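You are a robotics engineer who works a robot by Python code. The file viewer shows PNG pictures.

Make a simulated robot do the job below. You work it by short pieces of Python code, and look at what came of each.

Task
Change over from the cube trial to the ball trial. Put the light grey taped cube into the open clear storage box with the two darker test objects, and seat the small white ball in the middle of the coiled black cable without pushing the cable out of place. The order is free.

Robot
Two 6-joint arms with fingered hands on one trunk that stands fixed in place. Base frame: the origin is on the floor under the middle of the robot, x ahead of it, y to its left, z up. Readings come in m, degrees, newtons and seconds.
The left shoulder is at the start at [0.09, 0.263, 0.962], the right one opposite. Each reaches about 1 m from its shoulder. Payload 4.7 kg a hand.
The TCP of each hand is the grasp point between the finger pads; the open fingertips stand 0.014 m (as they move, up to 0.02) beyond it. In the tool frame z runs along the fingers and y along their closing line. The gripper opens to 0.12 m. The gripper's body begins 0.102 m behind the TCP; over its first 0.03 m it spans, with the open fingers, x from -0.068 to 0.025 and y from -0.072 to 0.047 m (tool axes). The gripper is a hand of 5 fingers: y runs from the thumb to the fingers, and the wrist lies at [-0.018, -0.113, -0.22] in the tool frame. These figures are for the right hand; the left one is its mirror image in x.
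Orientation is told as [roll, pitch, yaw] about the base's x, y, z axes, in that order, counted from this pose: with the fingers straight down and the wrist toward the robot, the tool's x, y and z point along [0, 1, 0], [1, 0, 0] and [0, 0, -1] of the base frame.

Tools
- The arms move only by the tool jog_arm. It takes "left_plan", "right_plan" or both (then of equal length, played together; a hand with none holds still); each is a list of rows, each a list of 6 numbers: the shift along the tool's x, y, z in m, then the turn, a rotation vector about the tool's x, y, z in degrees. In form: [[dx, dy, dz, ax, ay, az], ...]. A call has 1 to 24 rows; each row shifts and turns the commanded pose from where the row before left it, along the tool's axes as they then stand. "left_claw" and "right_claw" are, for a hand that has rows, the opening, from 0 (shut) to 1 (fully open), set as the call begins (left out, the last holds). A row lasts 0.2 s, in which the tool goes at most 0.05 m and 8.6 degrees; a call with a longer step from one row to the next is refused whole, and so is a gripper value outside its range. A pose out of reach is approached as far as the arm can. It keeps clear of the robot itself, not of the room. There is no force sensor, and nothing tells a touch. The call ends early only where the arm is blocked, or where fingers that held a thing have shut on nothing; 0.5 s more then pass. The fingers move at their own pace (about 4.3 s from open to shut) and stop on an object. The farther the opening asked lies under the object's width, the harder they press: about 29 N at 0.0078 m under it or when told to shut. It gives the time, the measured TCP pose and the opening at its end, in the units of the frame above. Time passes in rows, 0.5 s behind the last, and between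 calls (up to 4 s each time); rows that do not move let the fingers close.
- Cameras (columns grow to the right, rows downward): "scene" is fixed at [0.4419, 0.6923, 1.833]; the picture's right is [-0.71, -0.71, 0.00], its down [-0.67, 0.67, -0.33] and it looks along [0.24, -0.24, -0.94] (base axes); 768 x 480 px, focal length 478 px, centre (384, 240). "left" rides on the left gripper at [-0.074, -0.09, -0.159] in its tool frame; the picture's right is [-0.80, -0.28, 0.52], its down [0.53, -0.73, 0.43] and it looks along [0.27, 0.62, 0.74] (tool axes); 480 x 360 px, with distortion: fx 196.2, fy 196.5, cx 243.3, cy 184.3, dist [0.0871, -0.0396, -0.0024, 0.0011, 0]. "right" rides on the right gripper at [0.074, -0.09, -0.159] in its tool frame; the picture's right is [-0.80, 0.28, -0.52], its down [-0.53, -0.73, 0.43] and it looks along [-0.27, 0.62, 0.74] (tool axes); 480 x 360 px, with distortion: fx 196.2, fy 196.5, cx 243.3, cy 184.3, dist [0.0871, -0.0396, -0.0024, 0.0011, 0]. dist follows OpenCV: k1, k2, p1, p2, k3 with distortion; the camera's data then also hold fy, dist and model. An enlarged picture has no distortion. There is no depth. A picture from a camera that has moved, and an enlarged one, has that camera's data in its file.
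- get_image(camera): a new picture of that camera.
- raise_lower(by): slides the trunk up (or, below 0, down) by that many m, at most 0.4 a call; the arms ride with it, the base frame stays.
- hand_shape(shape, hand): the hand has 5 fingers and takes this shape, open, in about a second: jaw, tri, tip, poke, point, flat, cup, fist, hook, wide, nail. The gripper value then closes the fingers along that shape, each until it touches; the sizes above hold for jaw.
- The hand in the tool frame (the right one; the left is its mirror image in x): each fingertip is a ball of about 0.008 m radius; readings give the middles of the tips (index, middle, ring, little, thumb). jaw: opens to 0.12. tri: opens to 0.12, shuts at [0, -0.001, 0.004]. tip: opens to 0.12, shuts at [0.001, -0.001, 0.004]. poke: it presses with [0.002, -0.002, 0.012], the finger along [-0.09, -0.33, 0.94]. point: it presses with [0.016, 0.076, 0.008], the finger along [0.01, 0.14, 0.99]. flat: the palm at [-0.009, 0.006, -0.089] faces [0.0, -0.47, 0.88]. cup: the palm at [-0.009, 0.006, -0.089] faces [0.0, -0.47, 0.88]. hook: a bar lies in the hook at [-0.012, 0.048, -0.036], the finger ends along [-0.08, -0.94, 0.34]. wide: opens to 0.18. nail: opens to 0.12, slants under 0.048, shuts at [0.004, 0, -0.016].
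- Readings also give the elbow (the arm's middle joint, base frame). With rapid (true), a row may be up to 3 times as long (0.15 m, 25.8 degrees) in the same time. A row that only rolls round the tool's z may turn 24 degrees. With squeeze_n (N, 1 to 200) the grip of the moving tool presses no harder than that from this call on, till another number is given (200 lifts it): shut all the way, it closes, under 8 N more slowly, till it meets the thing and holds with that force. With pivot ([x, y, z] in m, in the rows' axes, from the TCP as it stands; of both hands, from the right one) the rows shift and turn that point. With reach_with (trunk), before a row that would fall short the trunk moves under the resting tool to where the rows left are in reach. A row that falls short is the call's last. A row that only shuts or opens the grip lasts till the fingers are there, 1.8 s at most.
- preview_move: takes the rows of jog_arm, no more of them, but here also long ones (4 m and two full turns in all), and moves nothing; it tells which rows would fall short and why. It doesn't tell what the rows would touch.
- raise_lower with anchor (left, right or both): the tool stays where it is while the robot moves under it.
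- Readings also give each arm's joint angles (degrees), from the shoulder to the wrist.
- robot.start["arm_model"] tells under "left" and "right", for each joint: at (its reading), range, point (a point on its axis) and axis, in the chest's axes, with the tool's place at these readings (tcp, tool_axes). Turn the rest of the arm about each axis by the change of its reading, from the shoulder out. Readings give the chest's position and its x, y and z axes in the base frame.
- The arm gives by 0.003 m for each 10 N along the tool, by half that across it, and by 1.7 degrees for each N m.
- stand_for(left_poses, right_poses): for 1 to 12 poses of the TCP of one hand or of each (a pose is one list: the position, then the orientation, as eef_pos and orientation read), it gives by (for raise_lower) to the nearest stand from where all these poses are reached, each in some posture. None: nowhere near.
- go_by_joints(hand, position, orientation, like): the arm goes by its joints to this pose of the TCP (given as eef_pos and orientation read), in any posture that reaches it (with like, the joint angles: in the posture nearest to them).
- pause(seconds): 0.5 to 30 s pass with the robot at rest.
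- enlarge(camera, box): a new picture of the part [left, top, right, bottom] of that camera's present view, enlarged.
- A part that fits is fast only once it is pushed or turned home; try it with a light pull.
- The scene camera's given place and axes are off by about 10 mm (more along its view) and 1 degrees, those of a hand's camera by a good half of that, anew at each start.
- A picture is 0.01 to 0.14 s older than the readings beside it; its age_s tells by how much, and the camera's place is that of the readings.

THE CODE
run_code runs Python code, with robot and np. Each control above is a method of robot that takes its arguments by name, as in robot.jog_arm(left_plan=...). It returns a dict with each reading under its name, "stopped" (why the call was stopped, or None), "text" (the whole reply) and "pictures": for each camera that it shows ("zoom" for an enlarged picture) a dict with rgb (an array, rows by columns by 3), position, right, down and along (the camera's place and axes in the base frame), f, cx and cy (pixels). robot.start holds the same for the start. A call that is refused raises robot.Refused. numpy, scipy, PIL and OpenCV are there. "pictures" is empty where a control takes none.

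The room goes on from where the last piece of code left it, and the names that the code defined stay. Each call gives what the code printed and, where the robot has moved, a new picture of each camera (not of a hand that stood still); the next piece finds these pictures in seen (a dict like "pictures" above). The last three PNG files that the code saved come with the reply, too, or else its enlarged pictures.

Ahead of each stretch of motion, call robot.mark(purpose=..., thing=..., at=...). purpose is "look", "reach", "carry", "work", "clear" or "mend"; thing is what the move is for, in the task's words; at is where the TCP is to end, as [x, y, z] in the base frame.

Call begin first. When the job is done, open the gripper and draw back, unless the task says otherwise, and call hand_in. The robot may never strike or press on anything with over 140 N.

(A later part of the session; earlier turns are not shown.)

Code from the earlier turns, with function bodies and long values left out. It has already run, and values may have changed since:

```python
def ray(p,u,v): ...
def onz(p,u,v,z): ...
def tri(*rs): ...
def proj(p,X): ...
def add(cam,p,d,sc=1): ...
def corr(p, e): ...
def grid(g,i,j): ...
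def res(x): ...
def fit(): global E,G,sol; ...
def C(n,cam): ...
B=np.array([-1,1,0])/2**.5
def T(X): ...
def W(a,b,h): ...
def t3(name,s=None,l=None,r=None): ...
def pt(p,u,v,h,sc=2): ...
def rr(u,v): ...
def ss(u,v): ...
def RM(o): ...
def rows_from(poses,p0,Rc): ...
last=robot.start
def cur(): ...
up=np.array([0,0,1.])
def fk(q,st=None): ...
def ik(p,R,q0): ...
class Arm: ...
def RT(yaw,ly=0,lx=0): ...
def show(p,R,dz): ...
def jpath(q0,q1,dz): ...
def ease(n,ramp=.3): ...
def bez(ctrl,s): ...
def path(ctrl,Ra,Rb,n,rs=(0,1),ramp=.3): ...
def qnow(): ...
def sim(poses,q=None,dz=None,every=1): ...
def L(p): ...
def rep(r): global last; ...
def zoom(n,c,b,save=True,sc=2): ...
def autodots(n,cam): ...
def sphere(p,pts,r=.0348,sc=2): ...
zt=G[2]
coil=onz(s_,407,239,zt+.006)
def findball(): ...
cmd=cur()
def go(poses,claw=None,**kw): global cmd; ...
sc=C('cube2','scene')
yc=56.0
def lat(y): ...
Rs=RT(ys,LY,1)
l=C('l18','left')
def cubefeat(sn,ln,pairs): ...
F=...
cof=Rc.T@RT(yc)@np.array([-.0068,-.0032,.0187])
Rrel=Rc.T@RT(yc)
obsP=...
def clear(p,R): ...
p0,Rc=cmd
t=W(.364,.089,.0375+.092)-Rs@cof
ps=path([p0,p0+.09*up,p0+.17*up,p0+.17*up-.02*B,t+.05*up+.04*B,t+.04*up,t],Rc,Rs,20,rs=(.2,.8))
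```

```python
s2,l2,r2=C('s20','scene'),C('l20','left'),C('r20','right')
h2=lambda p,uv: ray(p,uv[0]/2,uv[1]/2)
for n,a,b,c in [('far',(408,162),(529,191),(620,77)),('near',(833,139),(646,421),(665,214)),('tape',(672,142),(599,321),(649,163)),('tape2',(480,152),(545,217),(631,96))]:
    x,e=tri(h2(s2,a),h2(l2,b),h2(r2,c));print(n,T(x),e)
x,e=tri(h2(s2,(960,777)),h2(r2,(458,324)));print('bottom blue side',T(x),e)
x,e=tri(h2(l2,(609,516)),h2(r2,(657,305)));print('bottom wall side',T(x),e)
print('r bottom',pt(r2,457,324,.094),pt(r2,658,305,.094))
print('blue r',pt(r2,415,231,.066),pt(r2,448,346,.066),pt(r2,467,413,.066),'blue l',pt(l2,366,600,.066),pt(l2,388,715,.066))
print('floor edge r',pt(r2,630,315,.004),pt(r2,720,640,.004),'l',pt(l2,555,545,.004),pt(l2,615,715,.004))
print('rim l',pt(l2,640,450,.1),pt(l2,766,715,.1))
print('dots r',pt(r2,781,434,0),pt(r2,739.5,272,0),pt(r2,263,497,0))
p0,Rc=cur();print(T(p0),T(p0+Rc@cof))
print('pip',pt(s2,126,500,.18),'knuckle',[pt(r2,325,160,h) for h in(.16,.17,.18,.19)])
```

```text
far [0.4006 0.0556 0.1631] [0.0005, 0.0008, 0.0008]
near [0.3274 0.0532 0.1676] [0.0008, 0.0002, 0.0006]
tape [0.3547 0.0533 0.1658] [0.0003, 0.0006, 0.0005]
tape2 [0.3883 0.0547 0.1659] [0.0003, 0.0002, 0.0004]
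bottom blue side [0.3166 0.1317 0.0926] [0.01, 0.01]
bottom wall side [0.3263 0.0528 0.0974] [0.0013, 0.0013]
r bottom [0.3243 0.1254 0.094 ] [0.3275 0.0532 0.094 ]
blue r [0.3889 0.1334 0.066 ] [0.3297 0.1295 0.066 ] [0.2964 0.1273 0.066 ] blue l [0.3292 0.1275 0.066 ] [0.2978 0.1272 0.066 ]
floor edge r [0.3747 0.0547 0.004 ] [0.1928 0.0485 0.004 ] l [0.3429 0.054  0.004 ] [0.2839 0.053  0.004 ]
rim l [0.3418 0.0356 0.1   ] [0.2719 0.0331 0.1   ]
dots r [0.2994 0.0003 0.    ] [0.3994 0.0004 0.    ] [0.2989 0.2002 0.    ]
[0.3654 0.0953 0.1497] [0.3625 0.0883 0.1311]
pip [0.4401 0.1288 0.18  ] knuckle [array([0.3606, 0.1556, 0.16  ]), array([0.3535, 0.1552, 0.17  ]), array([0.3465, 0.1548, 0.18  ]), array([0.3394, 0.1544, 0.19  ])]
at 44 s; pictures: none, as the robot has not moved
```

```python
p0,Rc=cmd
Bs=lat(47.5)
prof=[(-.001,.005),(-.002,.014),(-.002,.024),(-.002,.033),(-.001,.041),(.001,.048),(.003,.055),(.005,.061),(.007,.067),(.008,.073),(.008,.078),(.008,.081)]
go([(p0+b*Bs-d*up,Rc) for b,d in prof])
zoom('l21','left',[170,130,350,320]);
zoom('r21','right',[20,115,140,225]);
zoom('s21','scene',[262,150,422,255],sc=2);
```

```text
{'stopped': None, 'time': 46.9, 'left_eef_pos': [0.8949, 0.477, 0.8686], 'left_orientation': [-29.1, 1.2, 47.4], 'left_finger_gap': 0.0687, 'left_fingertips': [[-0.0102, 0.0404, 0.0048], [0.0106, 0.04, 0.0045], [0.0304, -0.0045, -0.0774], [0.0441, -0.0066, -0.0842], [-0.0003, -0.0482, 0.0034]], 'left_joint angles': [49.4, 34.6, 0.0, 63.7, -159.0, 71.2, -123.4], 'chest position': [0.006, 0.0036, 1.1299]}
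miss [0.0014 0.0004 0.0012] [ 0.2433 -0.0978 -0.2322]
at 47 s; pictures: scene, left, l21.png, r21.png, s21.png
```

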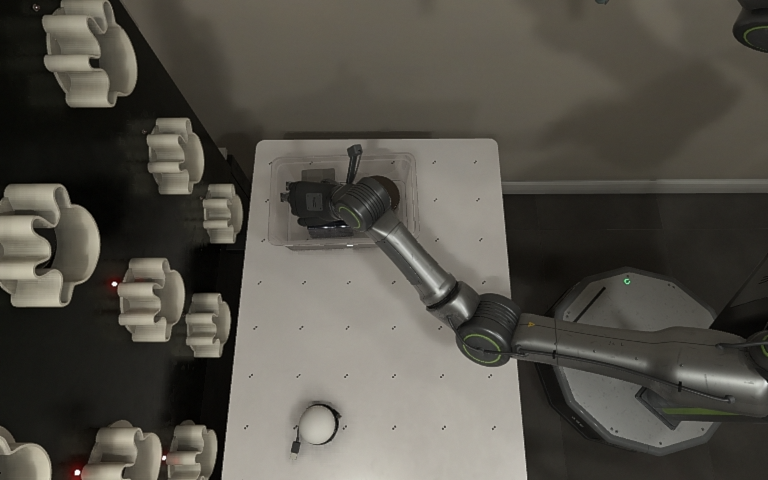

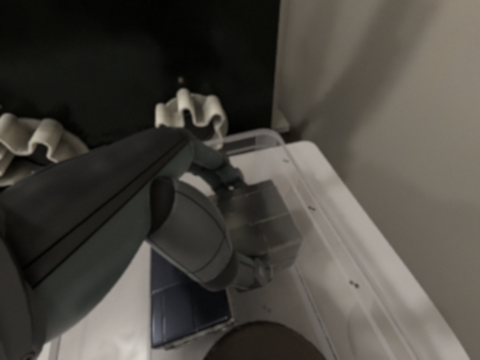

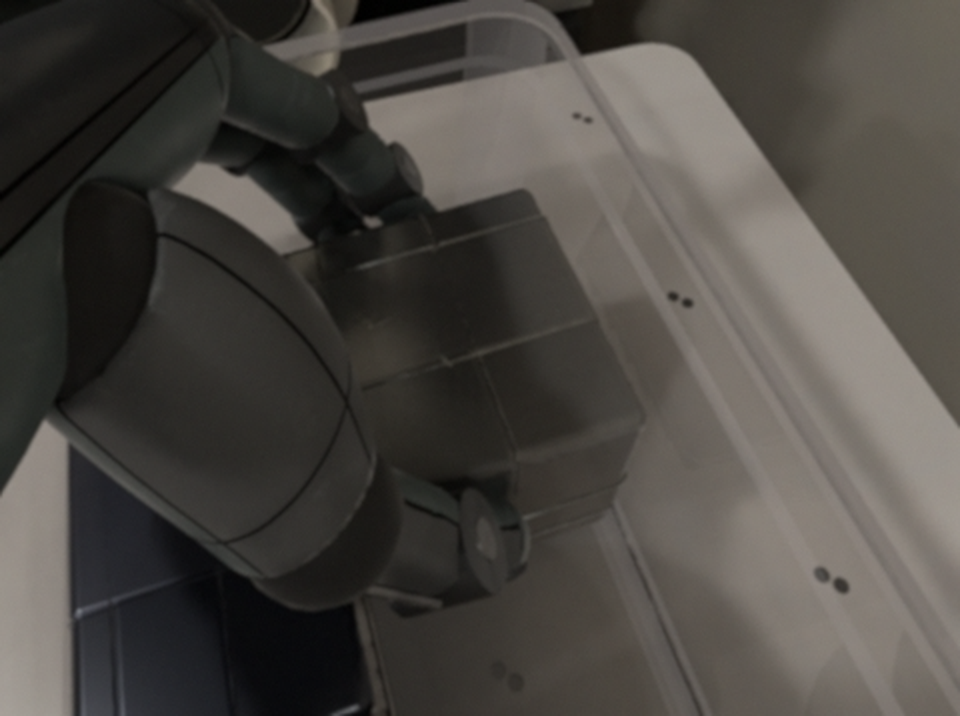

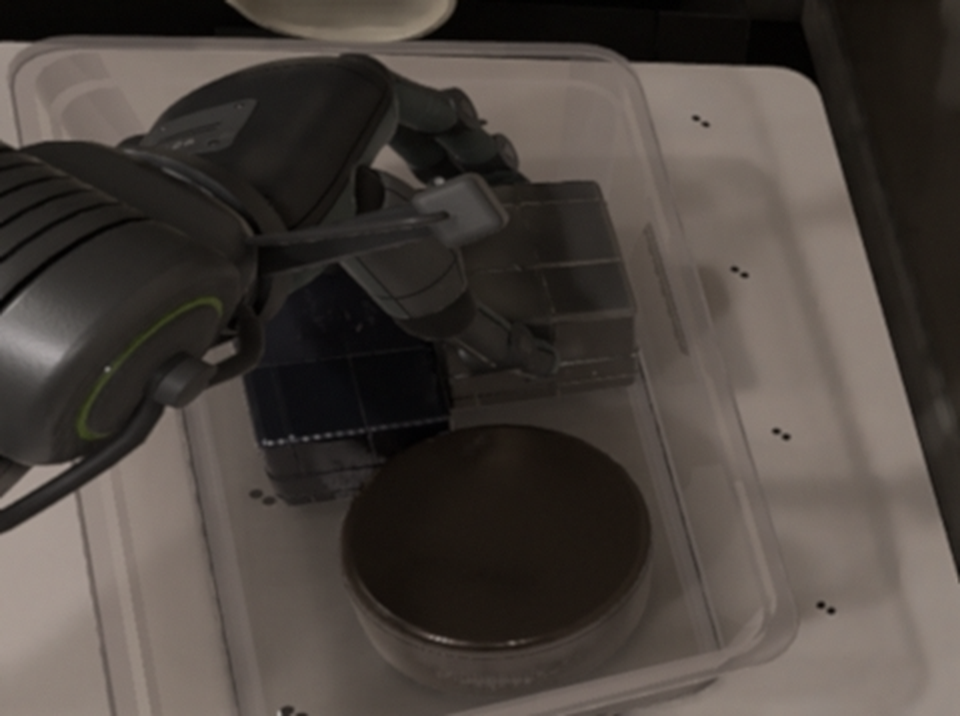

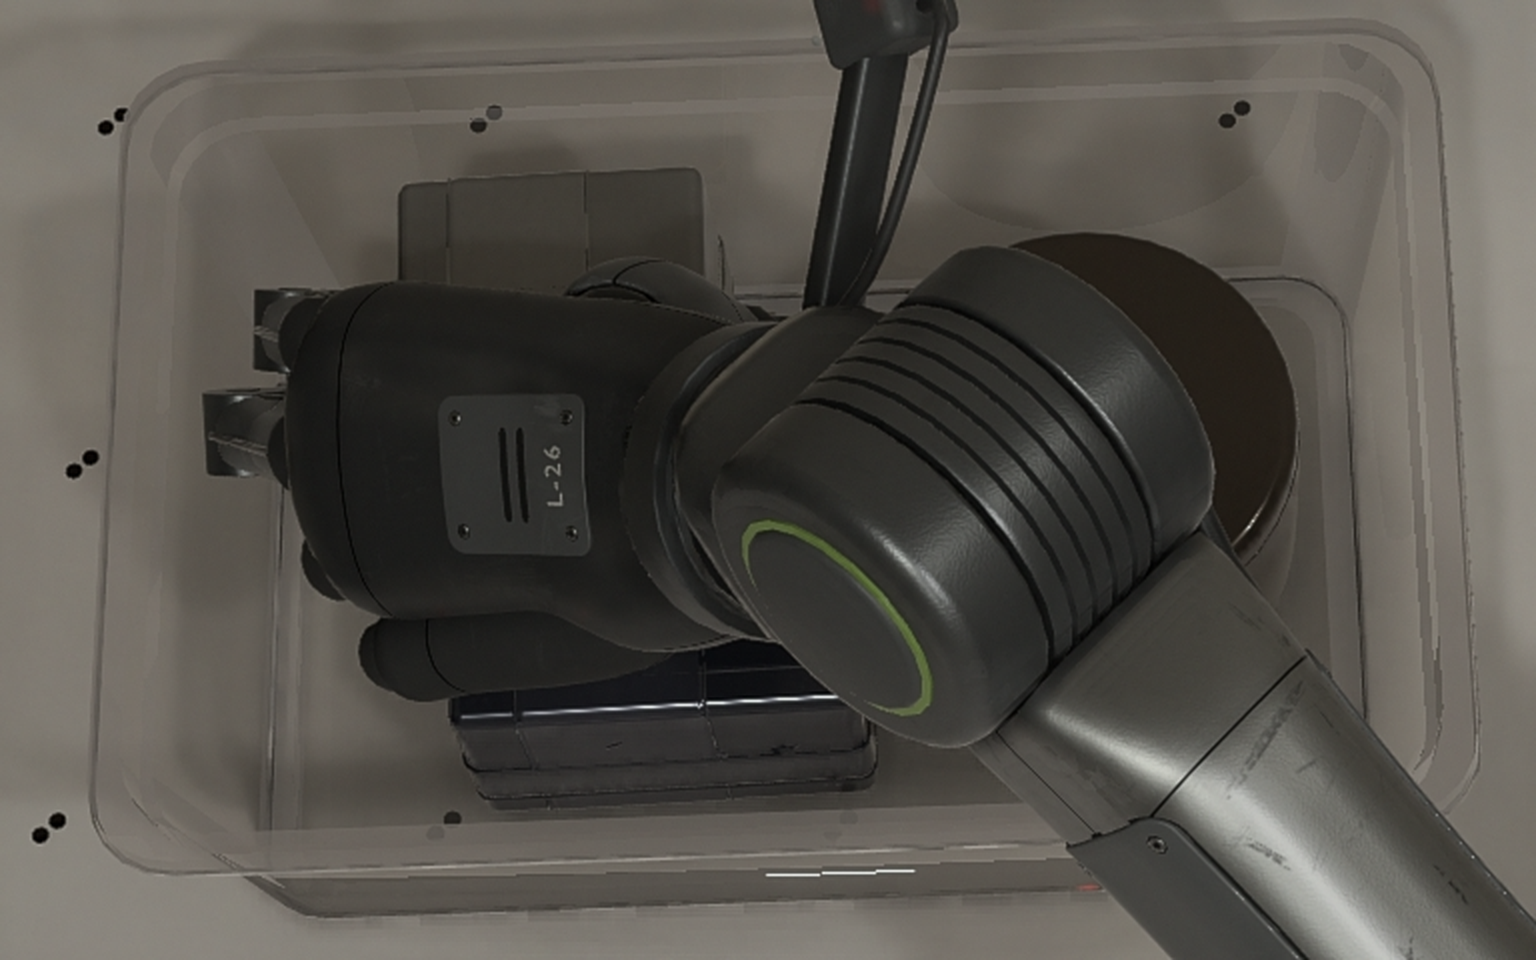

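```python
p0,Rc=cmd
go([(p0-d*up,Rc) for d in(.004,.007,.009)])
zoom('l22','left',[170,130,350,320]);
zoom('r22','right',[20,115,140,225]);
```

```text
{'stopped': None, 'time': 47.7, 'left_eef_pos': [0.8938, 0.475, 0.862], 'left_orientation': [-29.2, 0.9, 47.4], 'left_finger_gap': 0.0687, 'left_fingertips': [[-0.0102, 0.0404, 0.0048], [0.0106, 0.04, 0.0045], [0.0304, -0.0045, -0.0774], [0.0441, -0.0066, -0.0842], [-0.0003, -0.0482, 0.0034]], 'left_joint angles': [48.9, 34.2, 0.0, 63.7, -159.4, 70.4, -123.4], 'chest position': [0.0054, 0.003, 1.1291]}
miss [ 0.0003 -0.0016  0.0036] [-0.0191 -0.1976 -0.0865]
at 48 s; pictures: scene, left, l22.png, r22.png
```

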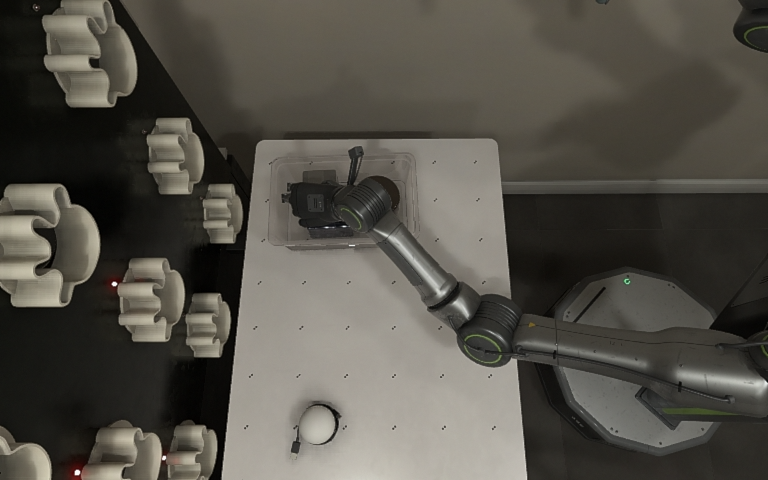

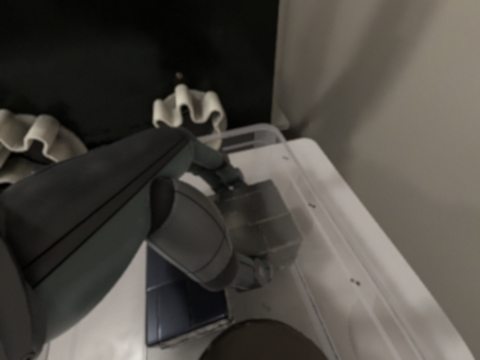

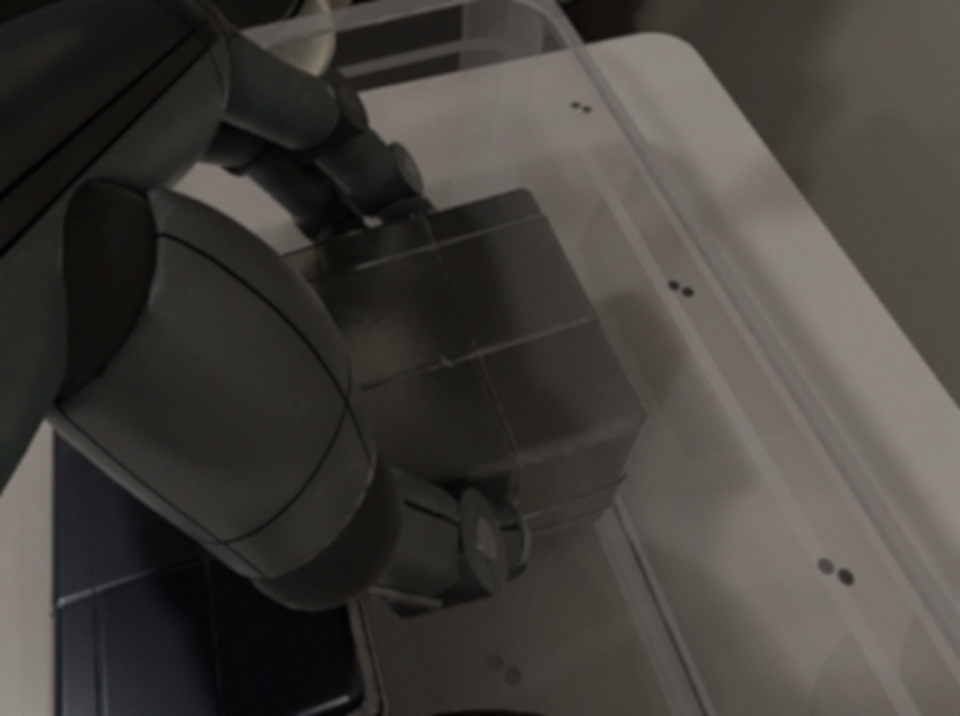

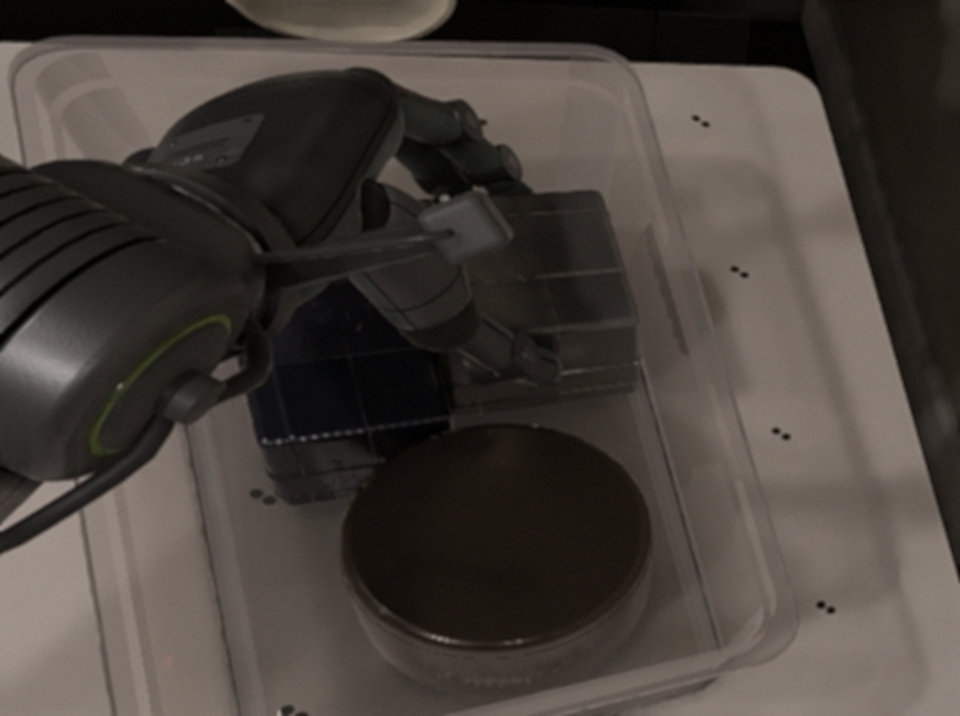

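```python
p0,Rc=cmd
end=W(.20,.27,.27)
robot.mark(purpose='clear',thing='light grey taped cube',at=L(end))
go([(p0,Rc)],claw=.79)
zoom('l23','left',[170,130,350,320]);
zoom('r23','right',[20,115,140,225]);
```

```text
{'stopped': None, 'time': 49.4, 'left_eef_pos': [0.8946, 0.4761, 0.8592], 'left_orientation': [-29.2, 1.0, 47.5], 'left_finger_gap': 0.0954, 'left_fingertips': [[-0.0104, 0.055, 0.0045], [0.01, 0.0565, 0.0053], [0.0298, -0.01, -0.0674], [0.0425, -0.0101, -0.0736], [-0.0011, -0.0571, 0.0029]], 'left_joint angles': [48.8, 34.2, 0.0, 63.5, -159.2, 70.4, -123.4], 'chest position': [0.0056, 0.003, 1.129]}
miss [ 0.0011 -0.0005  0.0008] [ 0.0197 -0.1993 -0.2225]
at 49 s; pictures: scene, left, l23.png, r23.png
```

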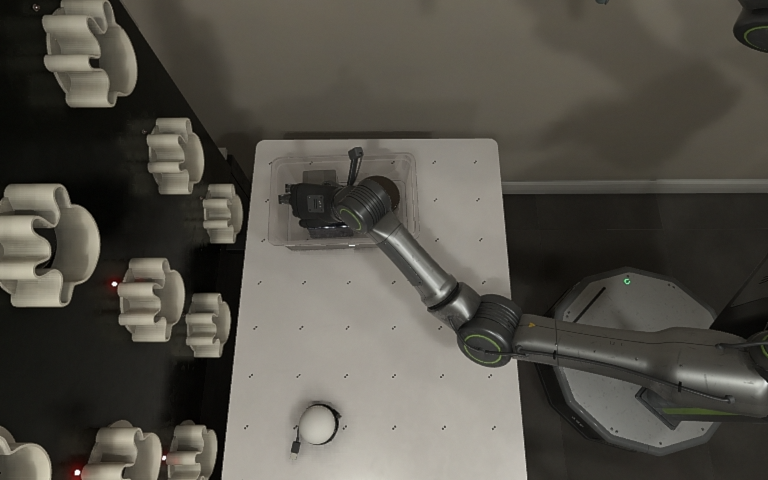

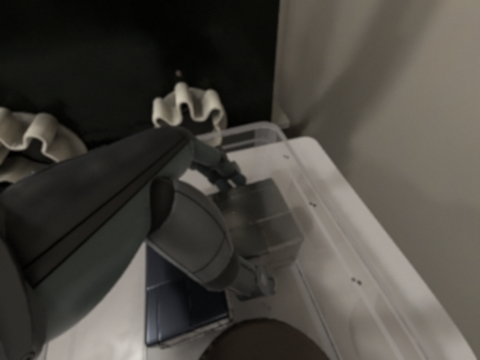

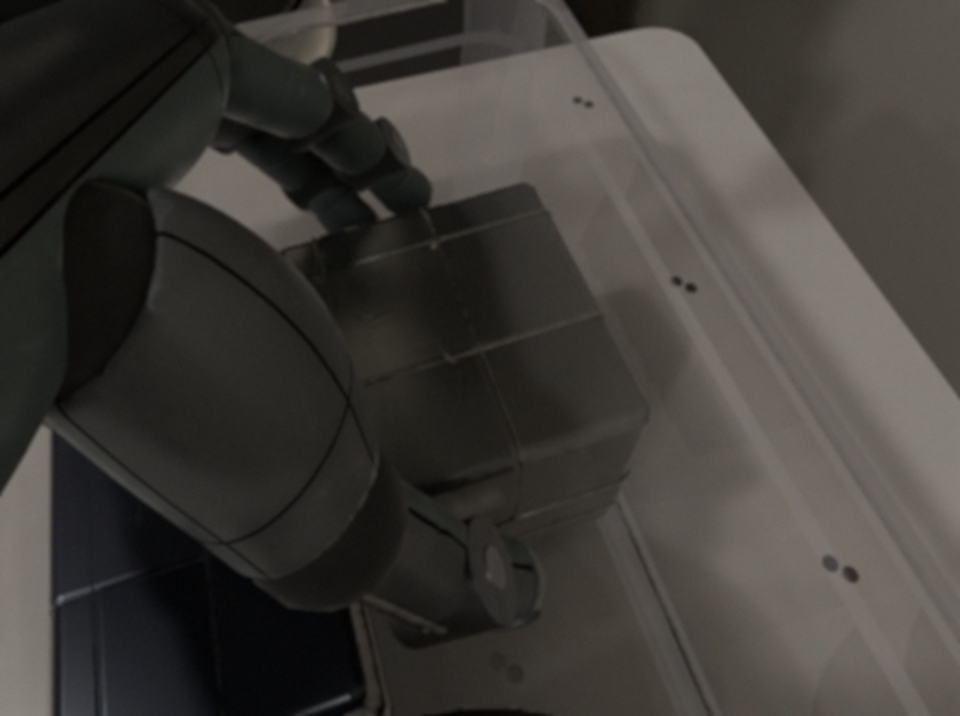

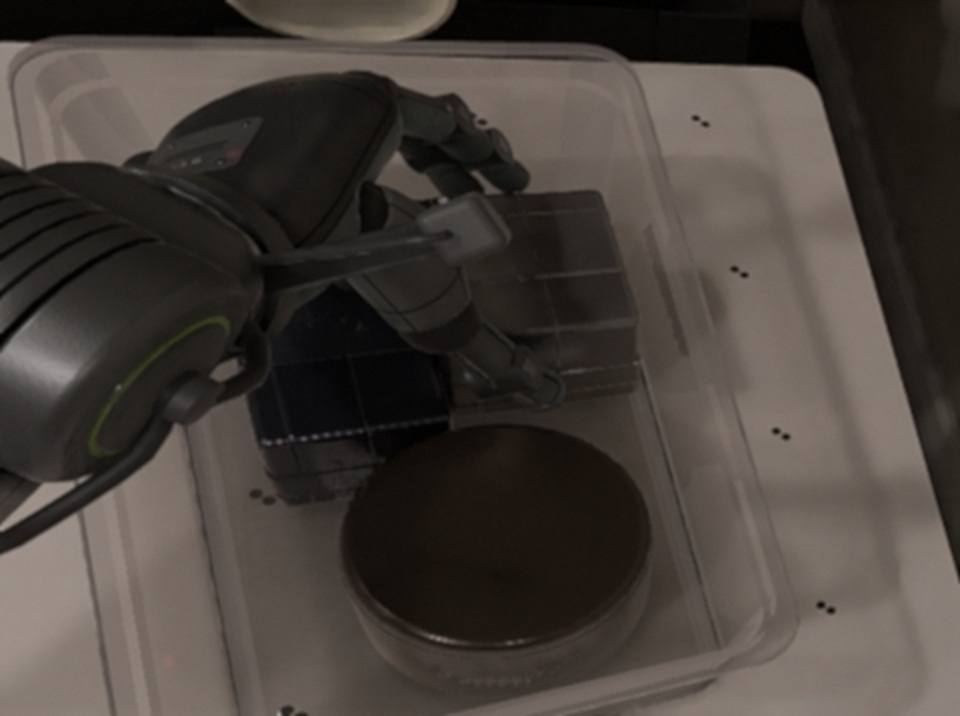

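```python
p0,Rc=cmd
end=W(.19,.33,.23)
ps=path([p0,p0+.08*up,p0+.17*up,end],Rc,Rc,14)
sim(ps,every=3)
pv=robot.preview_move(left_plan=rows_from(ps,*cmd))['text'];print(pv)
assert pv.startswith('every row')
robot.mark(purpose='clear',thing='light grey taped cube',at=L(end))
go(ps)
zoom('s24','scene',[255,135,435,260],sc=2);
zoom('r24','right',[20,115,140,225]);
zoom('cable4','scene',[275,385,355,465],sc=1);
bc=onz(C('cable4','scene'),395.5,240,zt+.035);print('ball',bc,'coil at start',coil)
```

```text
0 [0.8935 0.4766 0.8631] [  50.   34.   61. -159.   69. -124.] err 0.0000 m -0.105 lim 5 elbow [0.42 0.45 0.94]
3 [0.885  0.4776 0.9326] [  53.   37.   66. -157.   77. -123.] err 0.0000 m -0.113 lim 7 elbow [0.43 0.47 0.97]
6 [0.7987 0.4882 1.0064] [  48.   46.   87. -148.   92. -116.] err 0.0000 m -0.135 lim 16 elbow [0.39 0.53 0.98]
9 [0.6833 0.5024 1.0273] [  37.   62.  108. -133.   95. -102.] err 0.0000 m -0.100 lim 20 elbow [0.29 0.62 1.01]
12 [0.6135 0.511  1.0301] [  26.   76.  118. -122.   87.  -91.] err 0.0000 m -0.071 lim 26 elbow [0.2  0.67 1.07]
13 [0.6088 0.5116 1.0302] [  25.   78.  119. -122.   86.  -90.] err 0.0000 m -0.069 lim 25 elbow [0.2  0.67 1.07]
every row is in reach
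left fingertips at the last pose, as now bent (base frame): [[0.655, 0.543, 1.03], [0.642, 0.555, 1.02], [0.56, 0.544, 1.074], [0.549, 0.553, 1.074], [0.572, 0.467, 1.028]]
{'stopped': None, 'time': 52.6, 'left_eef_pos': [0.6088, 0.5105, 1.031], 'left_orientation': [-29.3, 1.0, 47.5], 'left_finger_gap': 0.0954, 'left_fingertips': [[-0.0104, 0.055, 0.0045], [0.01, 0.0565, 0.0053], [0.0306, -0.0076, -0.0657], [0.0425, -0.0101, -0.0736], [0.0004, -0.0566, 0.004]], 'left_joint angles': [24.8, 78.7, 0.0, 119.8, -121.3, 85.9, -88.7], 'chest position': [0.0039, 0.0038, 1.1294]}
miss [-0.     -0.0011  0.0008] [ 0.0195 -0.2993 -0.2225]
ball [0.5353 0.8114 0.8352] coil at start [0.5353 0.812  0.8062]
at 53 s; pictures: scene, left, s24.png, r24.png, cable4.png
```

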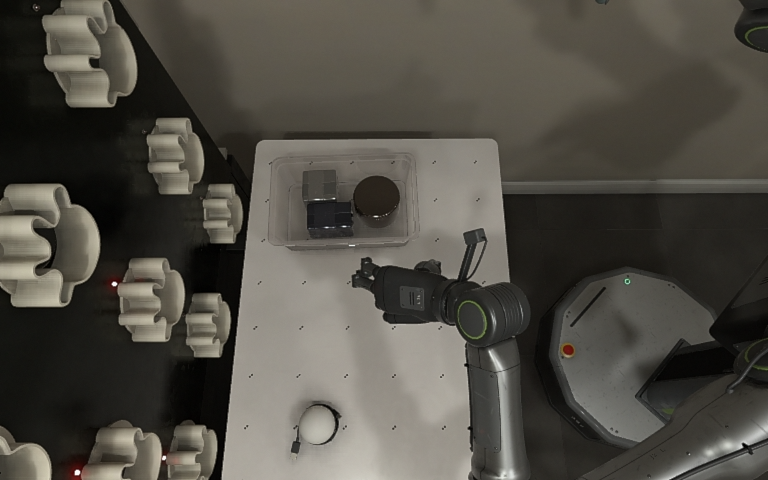

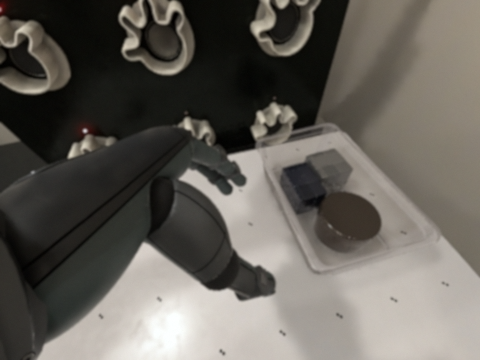

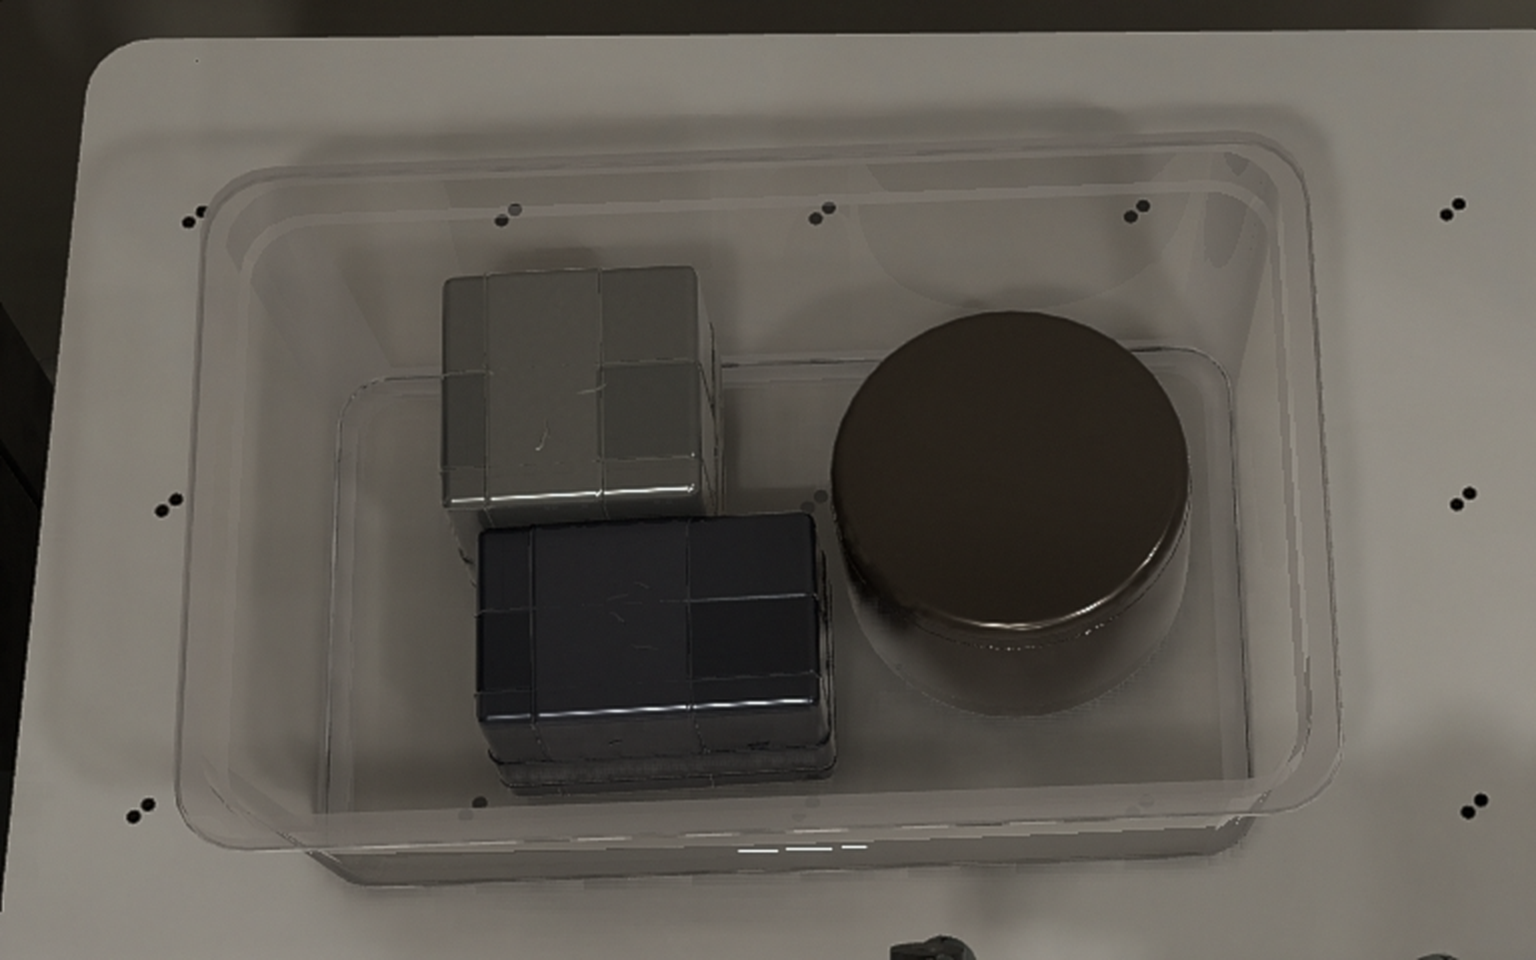

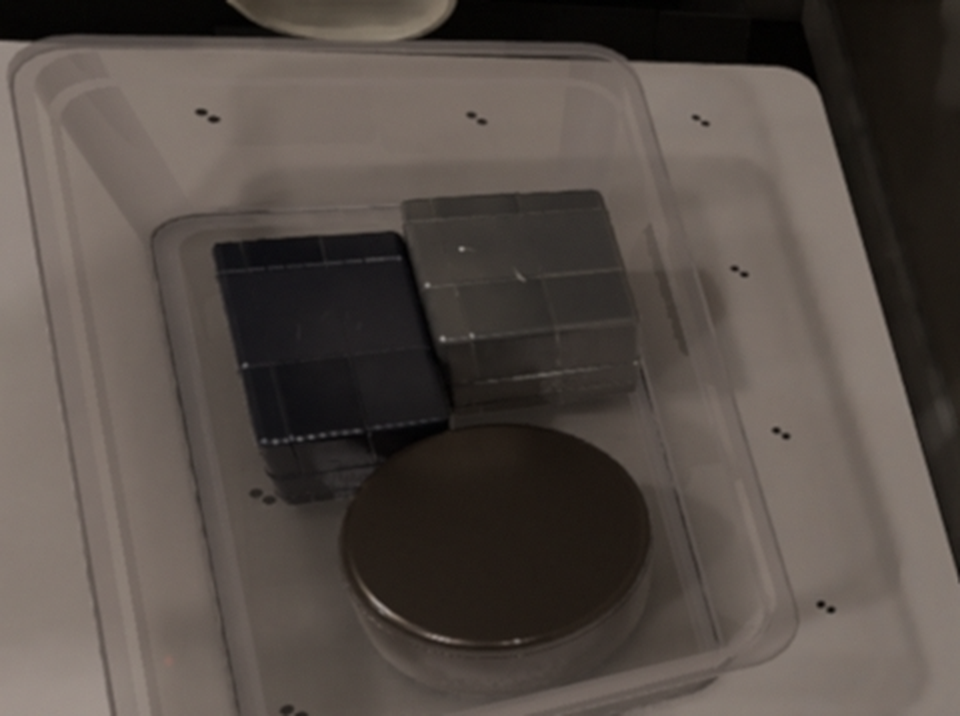

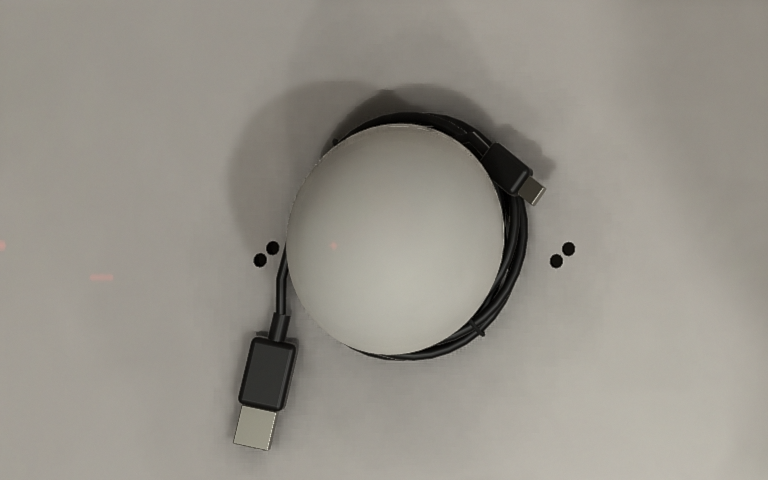

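Request:
hand_in()

```text
Handed in.
```

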